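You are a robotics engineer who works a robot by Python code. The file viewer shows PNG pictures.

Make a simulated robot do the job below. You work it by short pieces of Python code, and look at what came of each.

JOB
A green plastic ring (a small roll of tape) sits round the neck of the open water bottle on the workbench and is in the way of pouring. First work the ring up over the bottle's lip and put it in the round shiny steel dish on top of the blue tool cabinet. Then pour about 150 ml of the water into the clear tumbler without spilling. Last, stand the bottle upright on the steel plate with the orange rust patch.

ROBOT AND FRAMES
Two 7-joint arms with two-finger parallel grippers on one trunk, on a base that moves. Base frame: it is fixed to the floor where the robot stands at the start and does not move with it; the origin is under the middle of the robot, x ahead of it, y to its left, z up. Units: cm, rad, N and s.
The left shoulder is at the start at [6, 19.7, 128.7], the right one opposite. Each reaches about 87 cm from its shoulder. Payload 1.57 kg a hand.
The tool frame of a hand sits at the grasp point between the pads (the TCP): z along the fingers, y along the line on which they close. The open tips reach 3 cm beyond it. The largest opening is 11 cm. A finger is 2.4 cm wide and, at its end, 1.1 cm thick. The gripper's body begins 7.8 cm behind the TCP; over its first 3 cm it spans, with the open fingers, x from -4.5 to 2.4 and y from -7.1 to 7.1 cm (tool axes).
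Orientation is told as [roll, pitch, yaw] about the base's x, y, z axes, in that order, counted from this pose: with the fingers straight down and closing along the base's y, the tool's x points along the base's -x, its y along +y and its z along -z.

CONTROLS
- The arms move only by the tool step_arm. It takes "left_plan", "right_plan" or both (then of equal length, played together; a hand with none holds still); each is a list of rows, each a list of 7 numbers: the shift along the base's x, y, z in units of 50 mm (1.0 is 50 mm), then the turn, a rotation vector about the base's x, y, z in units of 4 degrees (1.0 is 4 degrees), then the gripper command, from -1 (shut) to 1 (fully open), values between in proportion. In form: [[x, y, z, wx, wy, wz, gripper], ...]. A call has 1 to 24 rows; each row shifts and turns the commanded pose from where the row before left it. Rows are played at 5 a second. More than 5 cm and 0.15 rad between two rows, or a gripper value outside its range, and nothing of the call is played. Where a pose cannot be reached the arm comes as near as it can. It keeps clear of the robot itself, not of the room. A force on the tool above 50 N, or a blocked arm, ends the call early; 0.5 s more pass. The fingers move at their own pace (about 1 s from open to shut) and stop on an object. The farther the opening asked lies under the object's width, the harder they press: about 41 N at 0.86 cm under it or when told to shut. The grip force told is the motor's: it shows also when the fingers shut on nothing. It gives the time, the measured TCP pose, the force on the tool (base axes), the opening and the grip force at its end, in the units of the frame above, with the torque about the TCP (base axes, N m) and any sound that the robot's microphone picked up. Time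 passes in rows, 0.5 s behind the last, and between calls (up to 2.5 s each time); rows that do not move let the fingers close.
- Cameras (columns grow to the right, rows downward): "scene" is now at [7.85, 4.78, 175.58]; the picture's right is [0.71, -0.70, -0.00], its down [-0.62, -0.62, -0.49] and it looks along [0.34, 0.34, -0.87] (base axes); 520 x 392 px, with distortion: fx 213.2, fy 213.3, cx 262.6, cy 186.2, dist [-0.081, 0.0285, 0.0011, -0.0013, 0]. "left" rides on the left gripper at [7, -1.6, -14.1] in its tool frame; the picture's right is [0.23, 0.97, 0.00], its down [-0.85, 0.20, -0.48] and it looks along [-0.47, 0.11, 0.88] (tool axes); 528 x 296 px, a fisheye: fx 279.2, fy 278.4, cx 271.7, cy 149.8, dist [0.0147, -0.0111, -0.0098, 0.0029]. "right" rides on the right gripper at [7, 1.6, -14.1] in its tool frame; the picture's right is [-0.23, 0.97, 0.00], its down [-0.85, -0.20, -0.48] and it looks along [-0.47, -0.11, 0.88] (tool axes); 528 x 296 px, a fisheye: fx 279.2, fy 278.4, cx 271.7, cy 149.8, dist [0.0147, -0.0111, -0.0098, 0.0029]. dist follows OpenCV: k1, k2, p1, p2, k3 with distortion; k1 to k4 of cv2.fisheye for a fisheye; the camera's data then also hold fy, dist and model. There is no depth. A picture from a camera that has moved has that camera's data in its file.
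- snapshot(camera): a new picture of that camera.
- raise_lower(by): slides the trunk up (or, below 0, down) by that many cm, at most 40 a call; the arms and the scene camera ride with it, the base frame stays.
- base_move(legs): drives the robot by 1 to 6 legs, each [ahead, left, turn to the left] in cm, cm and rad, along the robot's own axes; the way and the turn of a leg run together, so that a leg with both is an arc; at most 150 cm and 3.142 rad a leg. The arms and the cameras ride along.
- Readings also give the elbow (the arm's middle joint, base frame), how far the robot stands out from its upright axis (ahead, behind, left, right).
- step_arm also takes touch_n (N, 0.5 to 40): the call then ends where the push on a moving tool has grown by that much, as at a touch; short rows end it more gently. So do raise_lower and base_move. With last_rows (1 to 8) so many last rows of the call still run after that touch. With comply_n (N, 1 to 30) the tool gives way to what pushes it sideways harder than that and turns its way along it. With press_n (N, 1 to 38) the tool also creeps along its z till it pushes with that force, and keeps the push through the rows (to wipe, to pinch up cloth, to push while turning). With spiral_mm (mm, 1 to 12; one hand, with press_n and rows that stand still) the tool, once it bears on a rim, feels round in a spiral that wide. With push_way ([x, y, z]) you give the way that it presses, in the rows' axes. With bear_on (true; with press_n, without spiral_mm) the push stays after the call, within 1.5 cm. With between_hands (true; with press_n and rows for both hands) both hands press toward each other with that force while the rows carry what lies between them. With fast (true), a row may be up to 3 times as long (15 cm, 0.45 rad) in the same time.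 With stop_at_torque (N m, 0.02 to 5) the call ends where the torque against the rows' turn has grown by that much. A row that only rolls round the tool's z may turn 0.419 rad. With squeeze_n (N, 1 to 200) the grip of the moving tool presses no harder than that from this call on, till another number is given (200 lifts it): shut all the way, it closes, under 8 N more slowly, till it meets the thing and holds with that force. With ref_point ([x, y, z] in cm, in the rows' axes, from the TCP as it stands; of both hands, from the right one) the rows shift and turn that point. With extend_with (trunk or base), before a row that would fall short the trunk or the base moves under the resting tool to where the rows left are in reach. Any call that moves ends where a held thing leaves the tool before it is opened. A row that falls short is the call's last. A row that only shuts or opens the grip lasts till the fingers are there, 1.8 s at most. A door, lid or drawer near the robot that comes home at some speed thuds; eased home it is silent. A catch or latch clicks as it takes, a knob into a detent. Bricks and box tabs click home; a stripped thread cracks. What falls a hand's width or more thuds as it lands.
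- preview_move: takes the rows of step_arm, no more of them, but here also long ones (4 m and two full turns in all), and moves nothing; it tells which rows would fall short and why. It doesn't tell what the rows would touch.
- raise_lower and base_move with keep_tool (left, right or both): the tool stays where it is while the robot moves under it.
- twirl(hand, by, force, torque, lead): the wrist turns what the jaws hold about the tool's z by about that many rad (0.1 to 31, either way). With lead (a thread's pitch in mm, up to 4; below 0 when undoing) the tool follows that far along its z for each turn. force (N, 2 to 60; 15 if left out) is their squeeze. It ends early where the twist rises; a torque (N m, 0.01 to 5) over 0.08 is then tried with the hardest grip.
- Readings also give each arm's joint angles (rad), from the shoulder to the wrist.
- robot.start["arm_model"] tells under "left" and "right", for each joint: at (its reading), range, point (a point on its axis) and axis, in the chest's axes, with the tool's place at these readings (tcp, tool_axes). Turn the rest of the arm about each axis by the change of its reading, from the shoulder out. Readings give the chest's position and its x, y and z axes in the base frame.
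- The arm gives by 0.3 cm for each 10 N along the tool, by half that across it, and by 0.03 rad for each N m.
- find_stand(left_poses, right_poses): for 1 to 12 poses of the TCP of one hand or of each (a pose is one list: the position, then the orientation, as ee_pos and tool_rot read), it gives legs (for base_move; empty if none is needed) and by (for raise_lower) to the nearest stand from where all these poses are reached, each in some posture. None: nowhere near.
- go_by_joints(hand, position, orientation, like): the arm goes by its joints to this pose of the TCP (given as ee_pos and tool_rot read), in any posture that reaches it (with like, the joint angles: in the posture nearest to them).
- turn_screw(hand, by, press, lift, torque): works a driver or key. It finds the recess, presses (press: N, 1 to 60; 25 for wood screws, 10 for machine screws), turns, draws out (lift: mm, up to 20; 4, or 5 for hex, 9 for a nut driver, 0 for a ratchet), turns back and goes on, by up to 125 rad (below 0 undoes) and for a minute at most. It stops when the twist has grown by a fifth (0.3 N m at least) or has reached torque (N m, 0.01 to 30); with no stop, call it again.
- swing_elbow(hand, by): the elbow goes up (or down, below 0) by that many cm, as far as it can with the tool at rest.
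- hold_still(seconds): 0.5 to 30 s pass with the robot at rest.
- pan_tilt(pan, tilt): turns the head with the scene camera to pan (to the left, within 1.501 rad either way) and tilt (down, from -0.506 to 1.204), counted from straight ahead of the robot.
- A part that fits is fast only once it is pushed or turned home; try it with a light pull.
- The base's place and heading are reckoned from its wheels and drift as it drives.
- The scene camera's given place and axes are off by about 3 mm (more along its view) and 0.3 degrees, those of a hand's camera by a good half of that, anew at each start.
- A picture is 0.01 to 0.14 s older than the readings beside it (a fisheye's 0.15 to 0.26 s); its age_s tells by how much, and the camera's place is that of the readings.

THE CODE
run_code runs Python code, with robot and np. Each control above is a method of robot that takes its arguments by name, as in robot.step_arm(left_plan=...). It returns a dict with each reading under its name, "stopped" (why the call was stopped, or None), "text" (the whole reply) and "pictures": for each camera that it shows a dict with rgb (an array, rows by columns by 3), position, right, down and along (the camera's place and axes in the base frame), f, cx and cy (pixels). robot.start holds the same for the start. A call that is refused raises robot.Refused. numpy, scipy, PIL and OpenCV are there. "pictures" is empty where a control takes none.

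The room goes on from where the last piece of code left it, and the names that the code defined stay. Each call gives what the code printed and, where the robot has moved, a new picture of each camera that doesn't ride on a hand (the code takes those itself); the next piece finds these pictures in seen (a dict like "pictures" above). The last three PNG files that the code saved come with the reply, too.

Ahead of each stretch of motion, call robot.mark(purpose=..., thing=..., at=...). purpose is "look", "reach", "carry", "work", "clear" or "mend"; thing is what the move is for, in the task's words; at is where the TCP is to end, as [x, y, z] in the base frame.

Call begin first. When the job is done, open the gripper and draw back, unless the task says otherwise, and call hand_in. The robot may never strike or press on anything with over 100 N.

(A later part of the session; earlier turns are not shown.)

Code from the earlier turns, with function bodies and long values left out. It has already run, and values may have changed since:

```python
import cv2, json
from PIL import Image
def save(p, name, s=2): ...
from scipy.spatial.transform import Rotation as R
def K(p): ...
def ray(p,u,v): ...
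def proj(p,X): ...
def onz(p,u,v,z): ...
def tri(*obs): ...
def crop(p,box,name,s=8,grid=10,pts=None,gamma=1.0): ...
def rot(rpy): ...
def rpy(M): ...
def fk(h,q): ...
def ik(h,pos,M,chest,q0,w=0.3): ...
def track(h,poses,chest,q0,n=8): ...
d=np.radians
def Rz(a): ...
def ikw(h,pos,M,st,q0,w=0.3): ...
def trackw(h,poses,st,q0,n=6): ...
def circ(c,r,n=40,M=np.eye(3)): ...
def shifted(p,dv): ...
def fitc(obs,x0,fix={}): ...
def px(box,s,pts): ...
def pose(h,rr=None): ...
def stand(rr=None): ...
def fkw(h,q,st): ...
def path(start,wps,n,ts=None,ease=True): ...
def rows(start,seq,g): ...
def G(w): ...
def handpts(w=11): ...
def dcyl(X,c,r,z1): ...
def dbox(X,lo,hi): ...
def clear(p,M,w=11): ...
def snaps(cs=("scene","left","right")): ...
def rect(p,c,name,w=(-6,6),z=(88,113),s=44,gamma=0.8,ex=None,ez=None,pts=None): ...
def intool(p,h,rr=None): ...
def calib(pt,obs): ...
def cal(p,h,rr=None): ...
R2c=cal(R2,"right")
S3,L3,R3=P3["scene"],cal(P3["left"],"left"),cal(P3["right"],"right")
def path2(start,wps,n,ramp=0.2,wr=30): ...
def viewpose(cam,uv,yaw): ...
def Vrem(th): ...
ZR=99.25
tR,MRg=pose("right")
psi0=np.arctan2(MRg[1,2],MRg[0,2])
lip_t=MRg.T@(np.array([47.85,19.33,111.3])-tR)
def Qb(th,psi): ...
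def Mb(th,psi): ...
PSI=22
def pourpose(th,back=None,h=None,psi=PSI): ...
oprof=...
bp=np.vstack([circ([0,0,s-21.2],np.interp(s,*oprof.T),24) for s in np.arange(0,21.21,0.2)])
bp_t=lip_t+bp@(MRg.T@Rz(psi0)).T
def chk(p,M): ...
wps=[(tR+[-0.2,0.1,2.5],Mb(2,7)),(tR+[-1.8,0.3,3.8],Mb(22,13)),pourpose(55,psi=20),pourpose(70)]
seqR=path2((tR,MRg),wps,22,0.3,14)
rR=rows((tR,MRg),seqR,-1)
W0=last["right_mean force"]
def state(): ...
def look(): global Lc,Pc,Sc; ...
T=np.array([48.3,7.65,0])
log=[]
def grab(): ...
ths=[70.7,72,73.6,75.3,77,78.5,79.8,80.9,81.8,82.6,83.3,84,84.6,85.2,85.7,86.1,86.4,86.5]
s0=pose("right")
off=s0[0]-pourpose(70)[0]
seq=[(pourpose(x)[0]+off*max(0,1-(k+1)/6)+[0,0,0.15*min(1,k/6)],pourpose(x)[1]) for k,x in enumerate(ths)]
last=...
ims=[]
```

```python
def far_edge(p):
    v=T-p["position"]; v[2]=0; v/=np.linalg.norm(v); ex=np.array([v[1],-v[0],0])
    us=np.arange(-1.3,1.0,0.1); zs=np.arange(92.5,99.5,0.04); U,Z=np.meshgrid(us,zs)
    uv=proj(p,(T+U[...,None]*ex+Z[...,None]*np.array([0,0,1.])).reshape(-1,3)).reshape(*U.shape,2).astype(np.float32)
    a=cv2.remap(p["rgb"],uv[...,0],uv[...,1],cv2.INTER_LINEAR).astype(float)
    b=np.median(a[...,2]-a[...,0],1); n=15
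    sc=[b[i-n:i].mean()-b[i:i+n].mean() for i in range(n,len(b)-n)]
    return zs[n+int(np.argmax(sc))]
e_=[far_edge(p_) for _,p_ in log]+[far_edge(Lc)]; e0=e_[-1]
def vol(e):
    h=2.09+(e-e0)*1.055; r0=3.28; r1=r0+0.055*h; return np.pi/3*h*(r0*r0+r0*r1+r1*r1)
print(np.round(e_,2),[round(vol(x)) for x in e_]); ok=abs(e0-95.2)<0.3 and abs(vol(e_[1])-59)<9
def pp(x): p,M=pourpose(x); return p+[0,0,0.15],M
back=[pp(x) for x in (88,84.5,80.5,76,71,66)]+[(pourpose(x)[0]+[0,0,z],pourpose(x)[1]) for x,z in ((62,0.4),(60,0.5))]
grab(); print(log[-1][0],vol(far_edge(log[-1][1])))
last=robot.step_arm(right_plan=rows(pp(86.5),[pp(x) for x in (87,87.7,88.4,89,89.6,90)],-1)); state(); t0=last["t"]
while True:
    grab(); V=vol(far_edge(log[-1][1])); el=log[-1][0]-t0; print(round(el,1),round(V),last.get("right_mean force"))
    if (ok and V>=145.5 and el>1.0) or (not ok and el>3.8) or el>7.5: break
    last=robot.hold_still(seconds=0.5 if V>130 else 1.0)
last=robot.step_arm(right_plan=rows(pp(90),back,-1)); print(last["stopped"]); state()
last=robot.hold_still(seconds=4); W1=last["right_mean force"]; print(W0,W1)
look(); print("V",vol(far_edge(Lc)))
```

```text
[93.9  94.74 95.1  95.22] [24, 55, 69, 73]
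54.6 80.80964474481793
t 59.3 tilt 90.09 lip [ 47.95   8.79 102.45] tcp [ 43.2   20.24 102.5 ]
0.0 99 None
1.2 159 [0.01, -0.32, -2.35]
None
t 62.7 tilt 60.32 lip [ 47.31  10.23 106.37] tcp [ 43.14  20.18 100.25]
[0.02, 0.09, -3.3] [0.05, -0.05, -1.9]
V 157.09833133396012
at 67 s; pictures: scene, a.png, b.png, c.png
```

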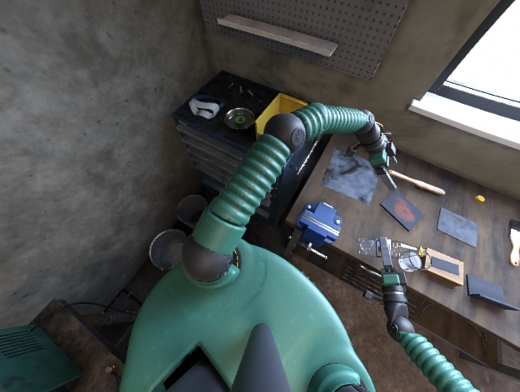

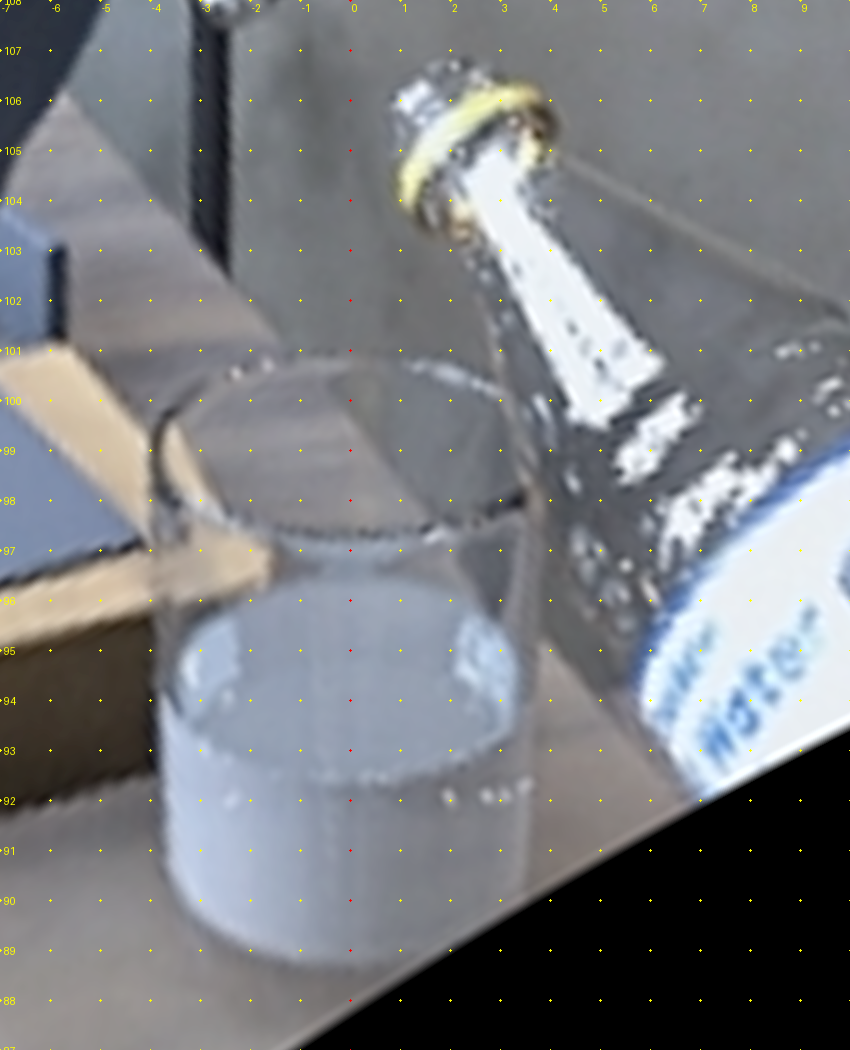

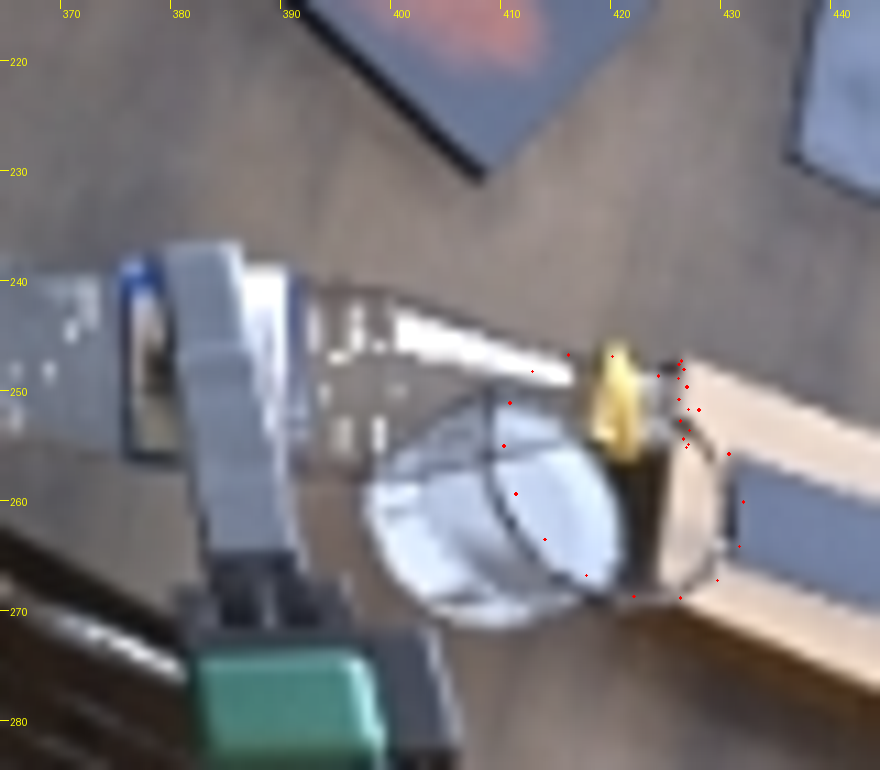

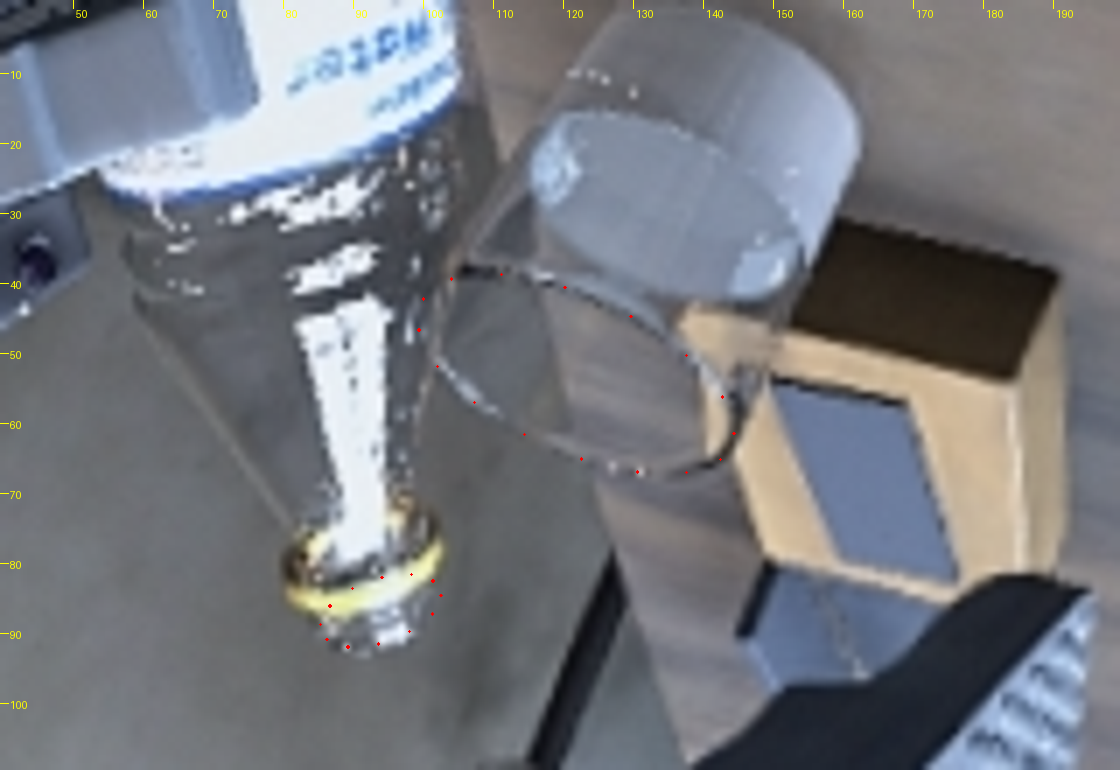

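```python
def rpx(p,c,w0,z1,s,pts):
    v=np.array([c[0],c[1],0])-p["position"]; v[2]=0; v/=np.linalg.norm(v); ex=np.array([v[1],-v[0],0])
    return [tuple(proj(p,np.array([c[0],c[1],z1-y/s])+(x/s+w0)*ex)[0]) for x,y in pts]
rim,_=fitc([(Lc,rpx(Lc,T,-7,108,50,[(157,455),(180,410),(250,370),(340,358),(440,372),(510,420),(525,497),(470,521),(360,534),(260,526),(175,495)]))],[48,8,99,3.8],{2:99.17}); print("rim",rim)
wat,_=fitc([(Lc,rpx(Lc,T,-7,108,50,[(178,675),(200,625),(260,590),(345,573),(440,590),(500,630),(521,680),(500,735),(440,770),(350,783),(260,770),(200,735)]))],[48,8,95,3.5],{0:rim[0],1:rim[1]}); print("water",wat)
bot,_=fitc([(Lc,rpx(Lc,T,-7,108,50,[(200,915),(260,955),(340,968),(400,962)]))],[48,8,91,3.3],{0:rim[0],1:rim[1],3:3.3}); print("bottom",bot)
T0=[48.1,7.75]
print("R3 rim",fitc([(R3,rpx(R3,T0,-6,102,60,[(135,168),(230,203),(360,214),(500,203),(592,165),(500,113),(360,104),(220,113)])),(R2c,rpx(R2c,T0,-6,102,60,[(200,150),(360,143),(520,148),(360,189),(520,190)]))],[48,8,99,3.8]))
print("R bottom",fitc([(R3,rpx(R3,T0,-6,102,60,[(175,652),(260,627),(360,622),(470,628),(545,648),(360,716),(240,716),(480,716)])),(R2c,rpx(R2c,T0,-6,102,60,[(180,635),(260,592),(360,579),(470,592),(555,640),(480,708),(360,718),(280,710)]))],[48,8,91,3.3]))
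for zb,r0 in ((90.9,3.28),(91.1,3.22)):
    h=wat[2]-zb; r1=r0+0.055*h; print(h,np.pi/3*h*(r0*r0+r0*r1+r1*r1))
Lmid=Lc
```

```text
rim [48.37  7.6  99.17  3.81]
water [48.37  7.6  94.58  3.54]
bottom [48.37  7.6  90.98  3.3 ]
R3 rim (array([48.29,  7.47, 99.25,  3.91]), 0.148)
R bottom (array([48.86,  7.4 , 90.86,  3.54]), 0.521)
3.6799999999999926 132.21145216949793
3.480000000000004 120.22648649845432
at 67 s; pictures: none, as the robot has not moved
```

```python
robot.mark(purpose="work",thing="water bottle: top the tumbler up to 150 ml",at=[float(x) for x in pp(90)[0]])
s0=back[-1]
seq=[(pourpose(61.5)[0]+[0,0,0.4],pourpose(61.5)[1])]+[pp(x) for x in (64.5,68.5,73,77,80.5,83.5,85.8,87.5,88.8,89.6,90)]+[pp(90)]*10
up=path2(pp(90),[pp(80),pp(68),(pourpose(55,psi=20)[0]+[0,0,0.8],pourpose(55,psi=20)[1]),(np.array([46,20.2,103.5]),Mb(24,11)),(np.array([48.5,20.2,105.5]),Mb(0,3))],20,0.18,14)
print(np.min([chk(p,M) for p,M in up],0).round(1),np.linalg.norm(np.array(rows(pp(90),up,-1))[:,3:6],axis=1).round(2))
assert np.linalg.norm(np.array(rows(pp(90),up,-1))[:,3:6],axis=1).max()<2.1
last=robot.step_arm(right_plan=rows(s0,seq,-1)); state()
last=robot.step_arm(right_plan=rows(pp(90),up,-1)); print(last["stopped"]); state()
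last=robot.hold_still(seconds=3); W2=last["right_mean force"]; print(W0,W1,W2)
look()
save(Pc["right"],"c.png")
```

```text
[1.3 3.4 4.  2.7 5.6] [0.17 0.5  0.84 1.32 1.54 1.53 1.47 1.41 1.45 1.46 1.41 1.4  1.45 1.38
 1.43 1.38 1.32 0.98 0.58 0.17]
t 71.2 tilt 90.35 lip [ 48.02   8.85 102.24] tcp [ 43.22  20.28 102.34]
None
t 75.6 tilt 0.50 lip [ 48.69  20.29 117.98] tcp [ 48.54  20.39 105.58]
[0.02, 0.09, -3.3] [0.05, -0.05, -1.9] [-0.01, 0.01, -1.74]
at 79 s; pictures: scene, a.png, b.png, c.png
```

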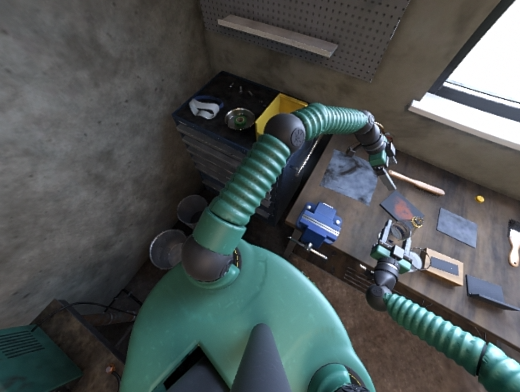

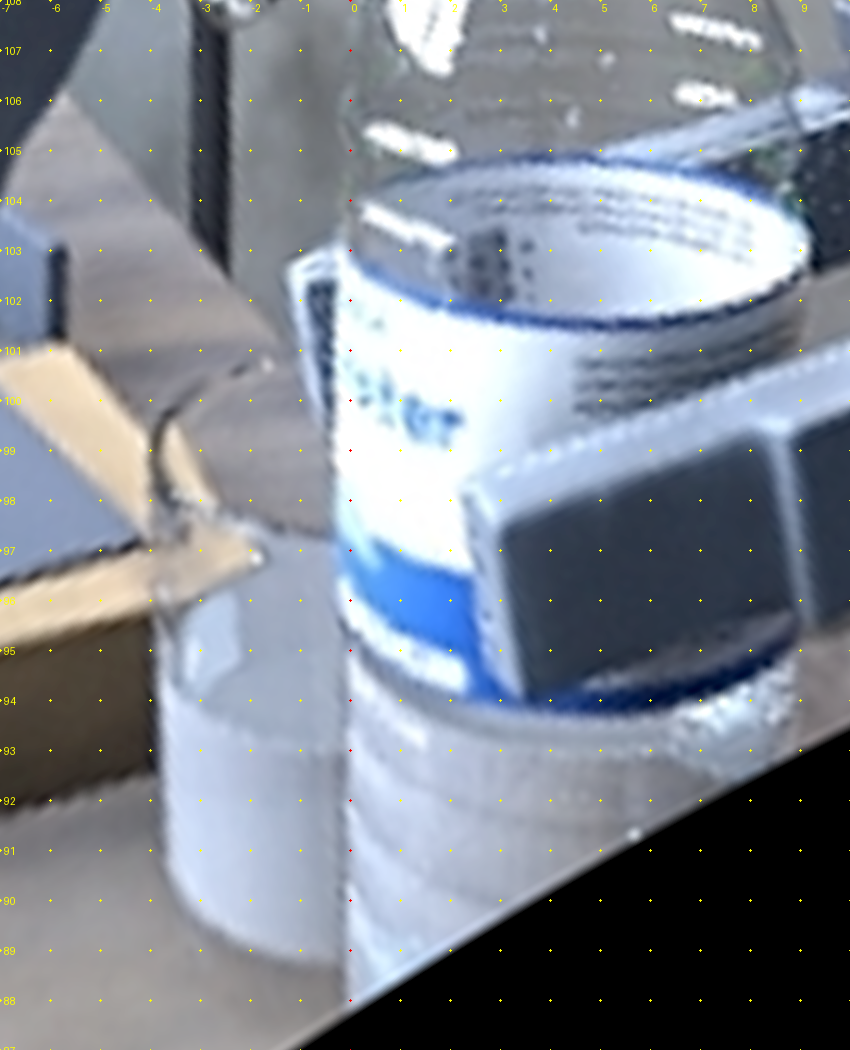

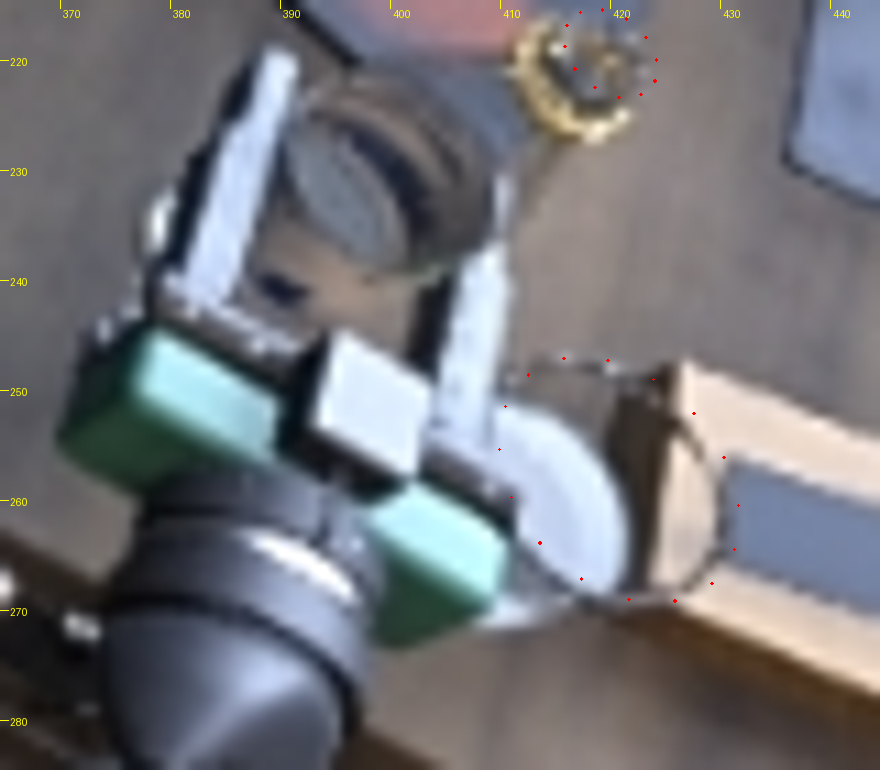

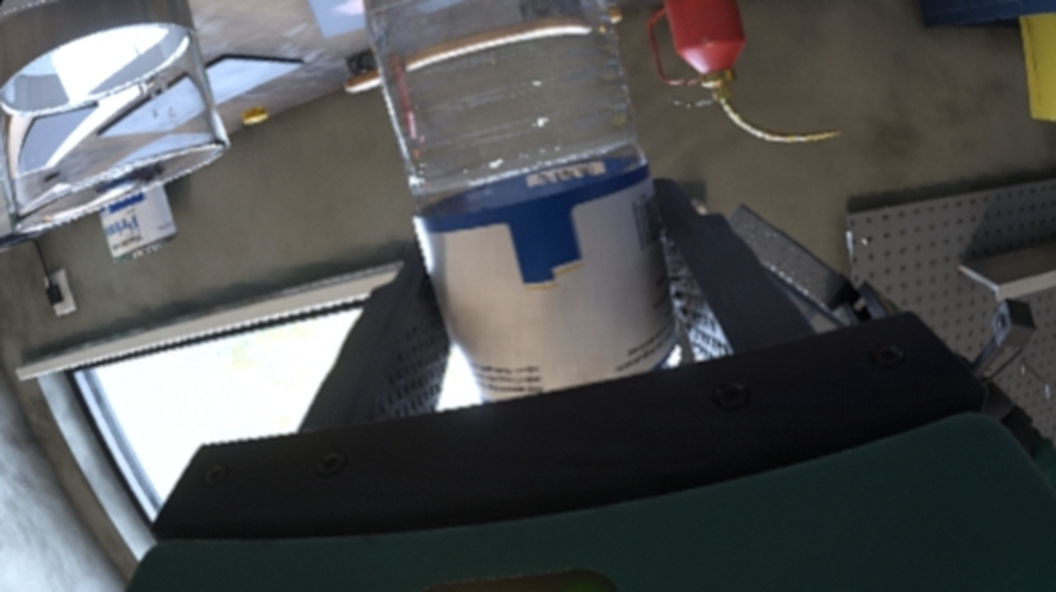

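```python
PL=np.array([69.3,17.35,0]); base_t=MRg.T@(np.array([47.85,19.33,90.1])-tR)
MP=Mb(0,-7); place=PL+[0,0,91.1]-MP@base_t
seqR=path2(pose("right"),[(np.array([60,19,105]),Mb(0,-3)),(place+[0,0,1.8],MP)],13,0.35,10)
seqL=path2(pose("left"),[(np.array([57,47,119.]),rot([-d(1),-d(42),-d(70)]))],8,0.35,10); seqL+= [seqL[-1]]*5
print(np.min([chk(p,M) for p,M in seqR],0).round(1))
rR=rows(pose("right"),seqR,-1); rL=rows(pose("left"),seqL,1)
pv=robot.preview_move(right_plan=rR,left_plan=rL)["text"]; print(pv); assert "every row" in pv
robot.mark(purpose="carry",thing="water bottle to the steel plate with the rust patch",at=[float(x) for x in place])
last=robot.step_arm(right_plan=rR,left_plan=rL); print(last["text"]); state()
PA=snaps(("scene","left")); LA=cal(PA["left"],"left")
rect(LA,PL,"c.png",w=(-11,11),z=(84,106),s=40)
```

```text
[5.5 2.8 3.6 4.2 7.5]
every row is in reach
t: 82.5
left_ee_pos: [56.98, 46.99, 118.72]
left_tool_rot: [-0.016, -0.736, -1.226]
left_contact_force: [-0.1, 0.2, 0.3]
left_moment: [0.0, 0.0, -0.02]
left_gripper_width: 11.0
left_finger_force: 0.1
left_joint angles: [0.67, 0.71, 0.695, 1.593, 0.389, 0.756, -1.508]
left_elbow: [24.62, 69.46, 150.36]
right_ee_pos: [69.23, 17.39, 101.66]
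right_tool_rot: [0.023, -1.397, -0.14]
right_contact_force: [0.2, 1.0, -2.4]
right_moment: [0.02, -0.03, 0.0]
right_gripper_width: 6.17
right_finger_force: 14.1
right_joint angles: [0.461, 1.6, 0.876, 1.395, -0.234, -0.934, -0.827]
right_elbow: [25.3, 6.15, 125.57]
left joints allow a turn about the tool's z of: [2.443, -4.887]
right joints allow a turn about the tool's z of: [1.745, -3.316]
trunk travel left (down, up): [-78.2, 20.8]
robot x, y, heading: [-4.86, 42.26, -0.149]
stands out: [80.2, 31.3, 38.5, 39.1]
chest position: [-4.56, 41.86, 128.62]
chest axes: [[0.9894, -0.1449, -0.0033], [0.1449, 0.9894, -0.0002], [0.0033, -0.0003, 1.0]]
head pan, tilt: [0.789, 1.063]
t 82.5 tilt 0.20 lip [ 69.33  17.33 114.06] tcp [ 69.23  17.39 101.66]
at 83 s; pictures: scene, scene.png, left.png, c.png
```

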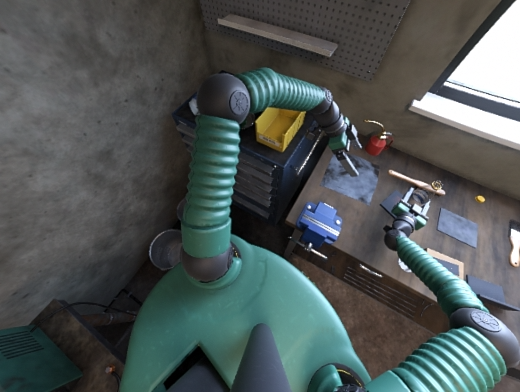

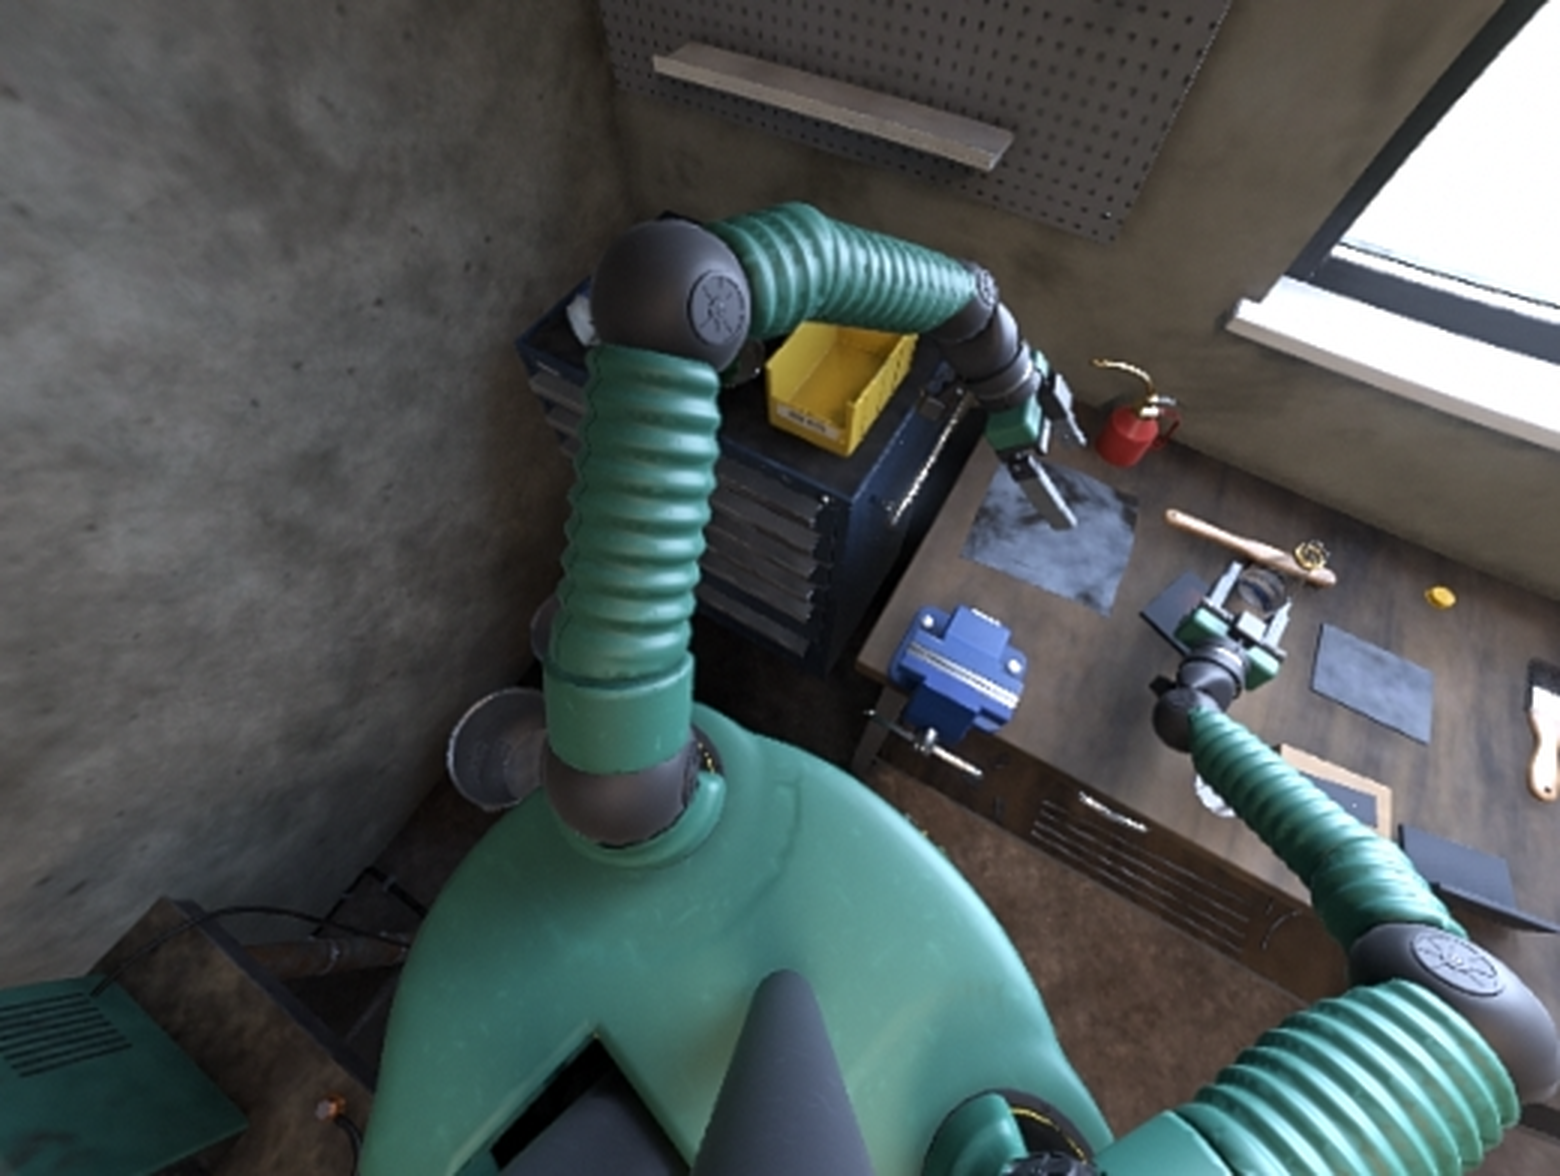

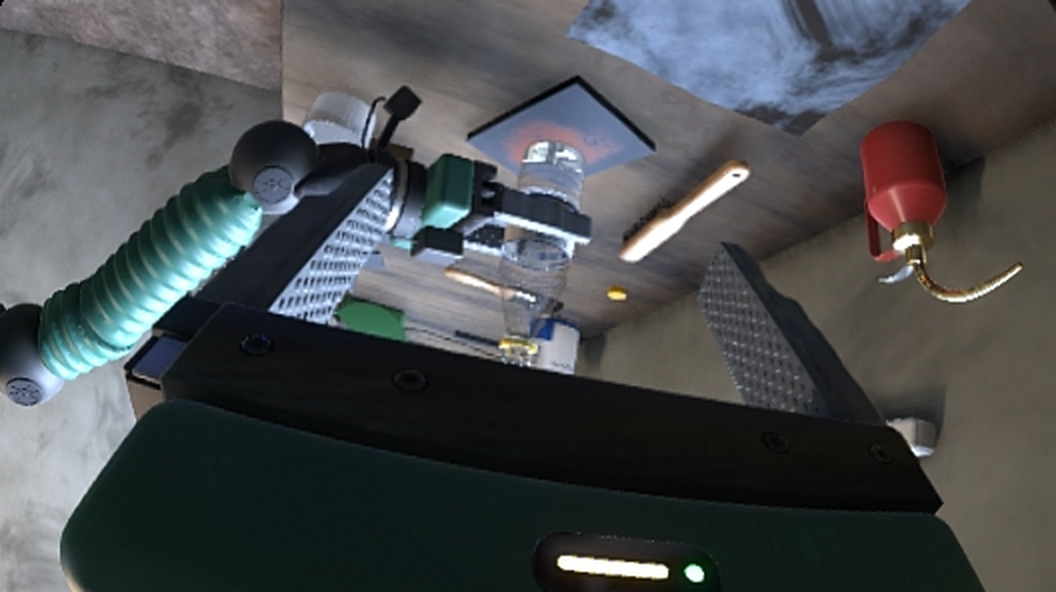

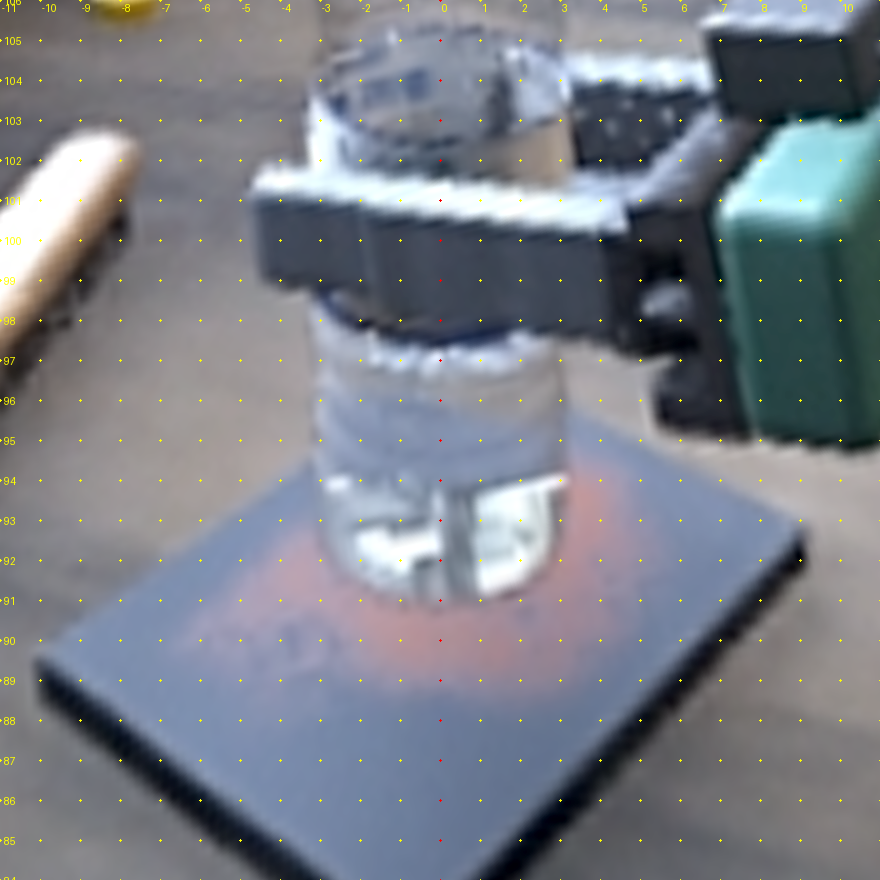

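```python
last=robot.step_arm(right_plan=[[0,0,-z/5,0,0,0,-1] for z in (.4,.4,.3,.3,.25,.25,.2,.2,.2,.2,.2)],touch_n=3); print(last["text"]); state()
t,M=pose("right"); print("base",t+M@base_t)
out=path2((t,M),[(t-5*M[:,2]+[0,0,0.3],M),(t-10*M[:,2]+[0,0,1.8],M),(t-17*M[:,2]+[0,0,6],M)],10,0.35,10)
rO=rows((t,M),out,1); print(robot.preview_move(right_plan=rO)["text"],out[-1][0],np.min([clear(p,M_) for p,M_ in out],0)[1:].round(1))
PB=snaps(("left",))
```

```text
t: 84.5
left_ee_pos: [56.97, 47.0, 118.72]
left_tool_rot: [-0.016, -0.736, -1.226]
left_contact_force: [-0.3, 0.4, -0.7]
left_moment: [-0.01, 0.05, 0.01]
left_gripper_width: 11.0
left_finger_force: 0.1
left_joint angles: [0.668, 0.71, 0.695, 1.59, 0.389, 0.757, -1.506]
left_elbow: [24.46, 69.51, 150.41]
right_ee_pos: [69.17, 17.28, 100.22]
right_tool_rot: [0.022, -1.397, -0.138]
right_contact_force: [-0.9, 0.4, -1.8]
right_moment: [-0.05, -0.04, -0.01]
right_gripper_width: 6.17
right_finger_force: 13.8
right_joint angles: [0.456, 1.646, 0.878, 1.353, -0.271, -0.929, -0.819]
right_elbow: [24.8, 6.39, 123.95]
right joints allow a turn about the tool's z of: [1.745, -3.316]
trunk travel left (down, up): [-78.2, 20.8]
robot x, y, heading: [-4.86, 42.26, -0.149]
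stands out: [80.2, 31.3, 38.4, 38.8]
chest position: [-4.63, 41.93, 128.56]
chest axes: [[0.9894, -0.1449, -0.003], [0.1449, 0.9894, -0.0003], [0.003, -0.0001, 1.0]]
head pan, tilt: [0.789, 1.063]
stopped in row 7 (right hand): the force on the tool changed by as much as was asked; the commanded pose now lies on the row's line, as far along as the tool got
t 84.5 tilt 0.19 lip [ 69.27  17.22 112.62] tcp [ 69.17  17.28 100.22]
base [69.20962171 17.26223474 91.419806  ]
every row is in reach [ 52.53785001  19.21235946 109.15897491] [1.9 7.3 2.4]
at 84 s; pictures: scene, left.png
```

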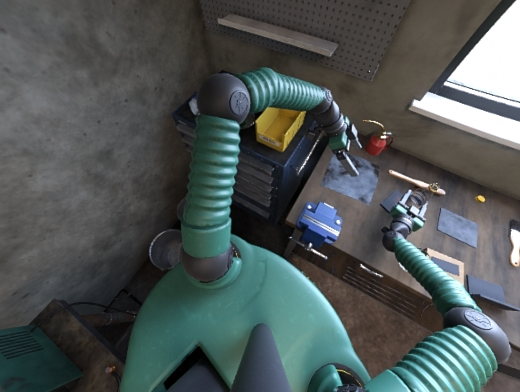

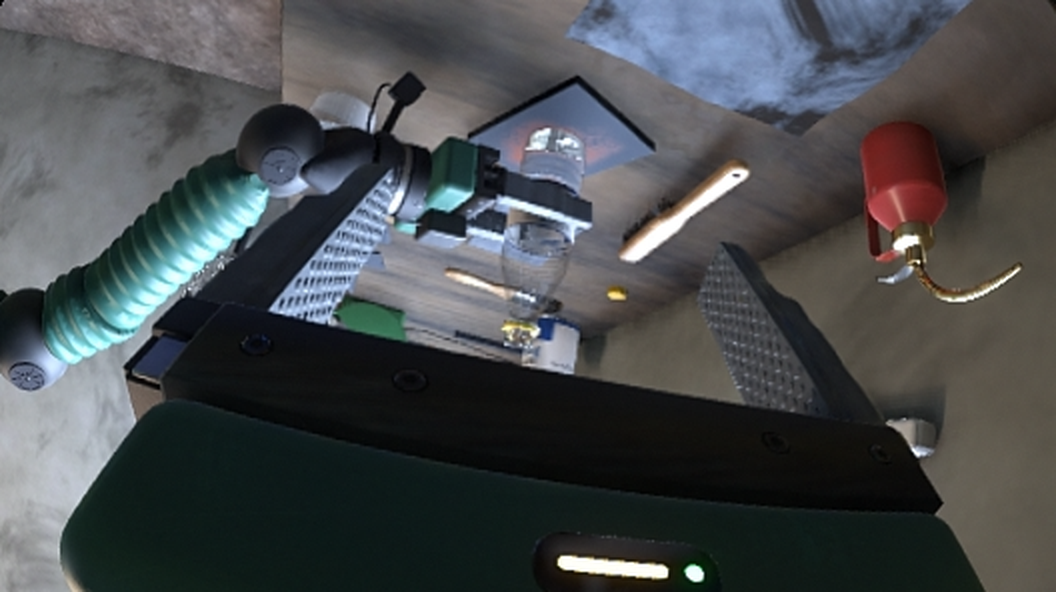

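```python
Z=[0,0,0,0,0,0,-1]
for k in range(3):
    last=robot.step_arm(right_plan=[[0,0,-0.15/5,0,0,0,-1],Z,Z,Z]); f=last["right_mean force"]; print(f,last["right_contact_force"],last["right_ee_pos"])
    if f[2]>-0.8: break
assert f[2]>-0.8
t,M=pose("right")
out=path2((t,M),[(t-4*M[:,2]+[0,0.1,1.0],M),(t-9*M[:,2]+[0,0.6,3.5],M),(t-17*M[:,2]+[0,1.5,7],M)],10,0.35,10)
rO=rows((t,M),out,1); print(np.min([clear(p,M_) for p,M_ in out],0)[1:].round(1))
robot.mark(purpose="clear",thing="water bottle on the steel plate",at=[float(x) for x in out[-1][0]])
last=robot.step_arm(right_plan=[[0,0,0,0,0,0,1]]+rO); print(last["text"])
PC=snaps()
```

```text
[0.3, 0.78, 1.98] [0.3, 0.9, 2.4] [69.2, 17.26, 100.21]
[2.2 7.  2.4]
t: 88.5
left_ee_pos: [56.97, 46.98, 118.73]
left_tool_rot: [-0.016, -0.736, -1.226]
left_contact_force: [1.2, -0.7, -0.3]
left_moment: [-0.02, 0.03, 0.02]
left_gripper_width: 11.0
left_finger_force: 0.1
left_joint angles: [0.668, 0.714, 0.695, 1.59, 0.389, 0.756, -1.506]
left_elbow: [24.51, 69.65, 150.52]
right_ee_pos: [52.65, 20.67, 109.93]
right_tool_rot: [0.008, -1.396, -0.132]
right_contact_force: [0.7, -0.8, 0.3]
right_moment: [-0.03, 0.0, 0.0]
right_gripper_width: 10.98
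right_finger_force: 0.1
right_joint angles: [0.712, 1.367, 0.941, 2.231, -0.136, -1.417, -0.963]
right_elbow: [20.66, 0.09, 133.0]
right joints allow a turn about the tool's z of: [2.443, -3.142]
trunk travel left (down, up): [-78.2, 20.8]
robot x, y, heading: [-4.86, 42.26, -0.149]
stands out: [67.8, 31.3, 38.4, 45.4]
chest position: [-4.57, 41.96, 128.7]
chest axes: [[0.9894, -0.1449, -0.0027], [0.1449, 0.9894, -0.0001], [0.0027, -0.0003, 1.0]]
head pan, tilt: [0.789, 1.063]
at 88 s; pictures: scene, scene.png, left.png, right.png
```

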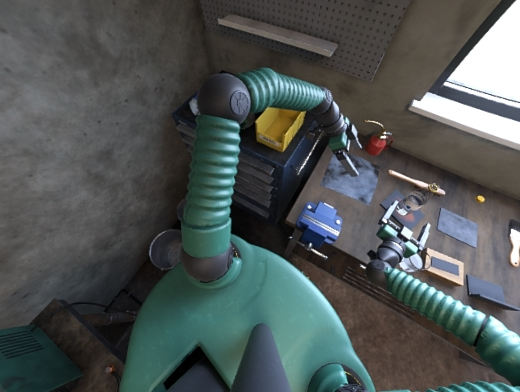

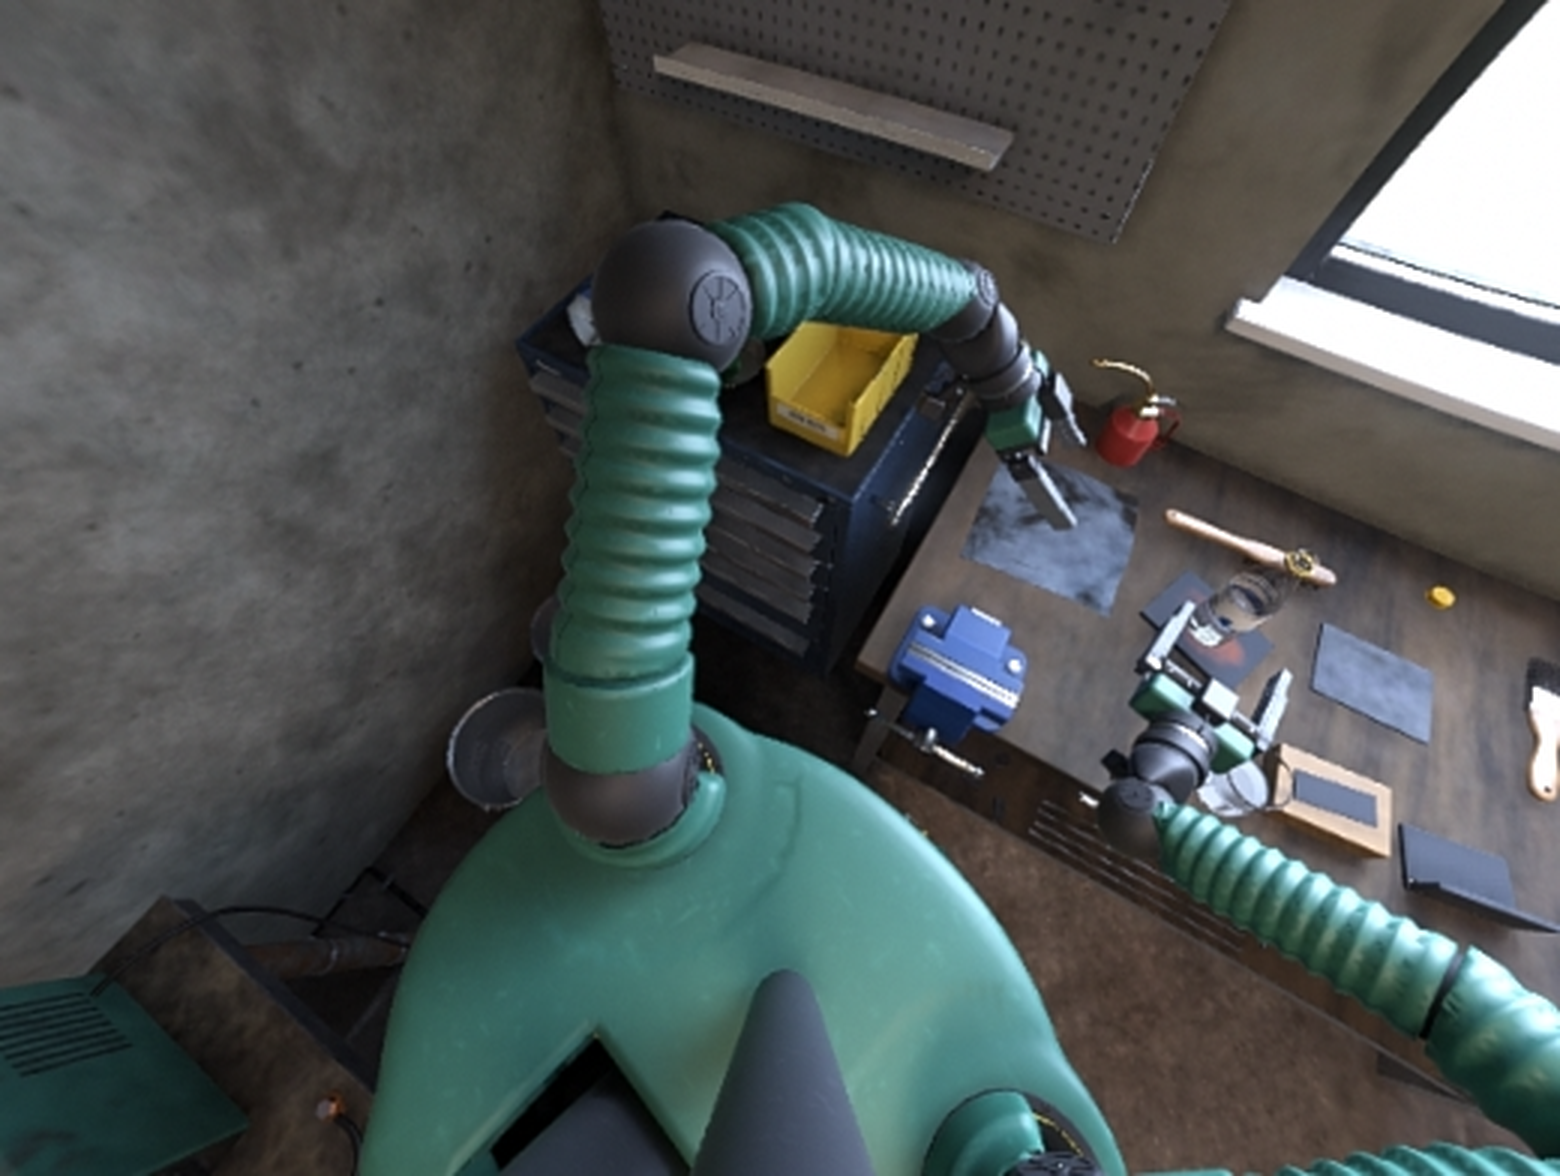

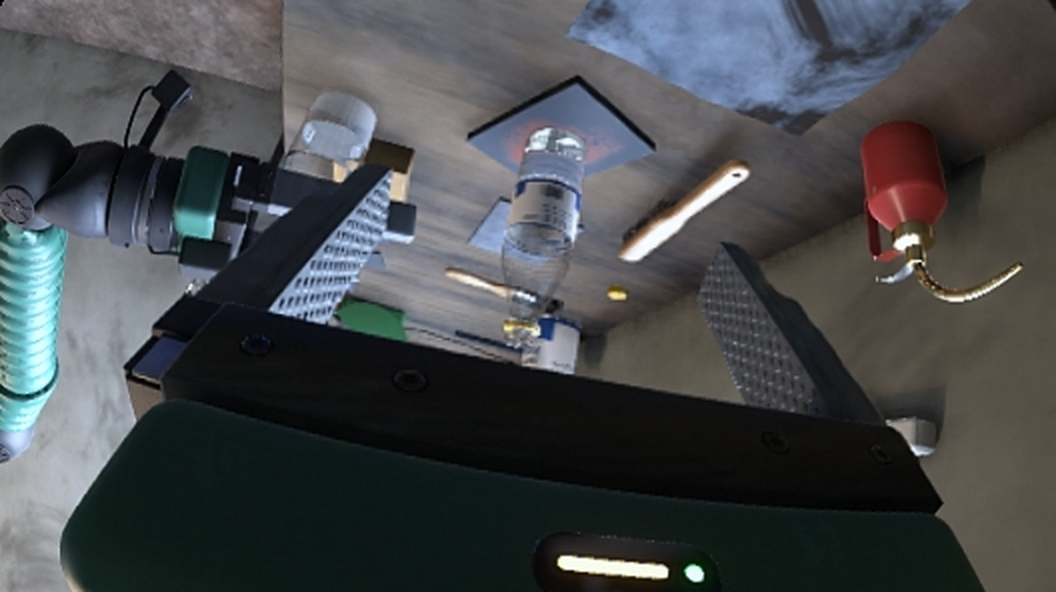

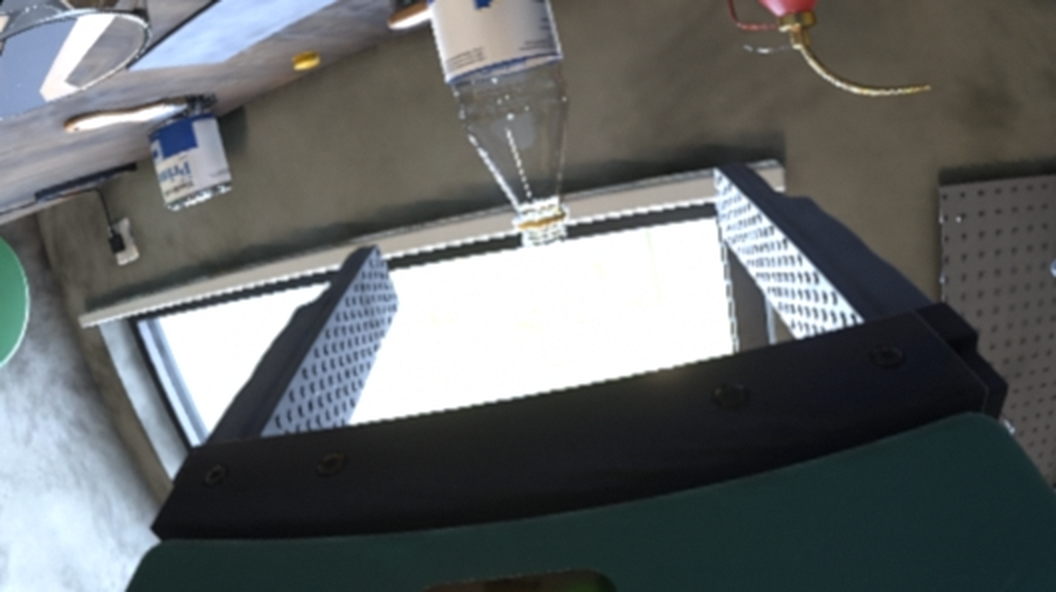

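```python
LC=cal(PC["left"],"left")
rect(LC,T,"a.png",w=(-11,11),z=(80,102),s=45)
rect(LC,PL,"b.png",w=(-11,11),z=(82,113),s=30)
crop(PC["scene"],(350,170,480,295),"c.png",8)
```

```text
at 88 s; pictures: a.png, b.png, c.png
```

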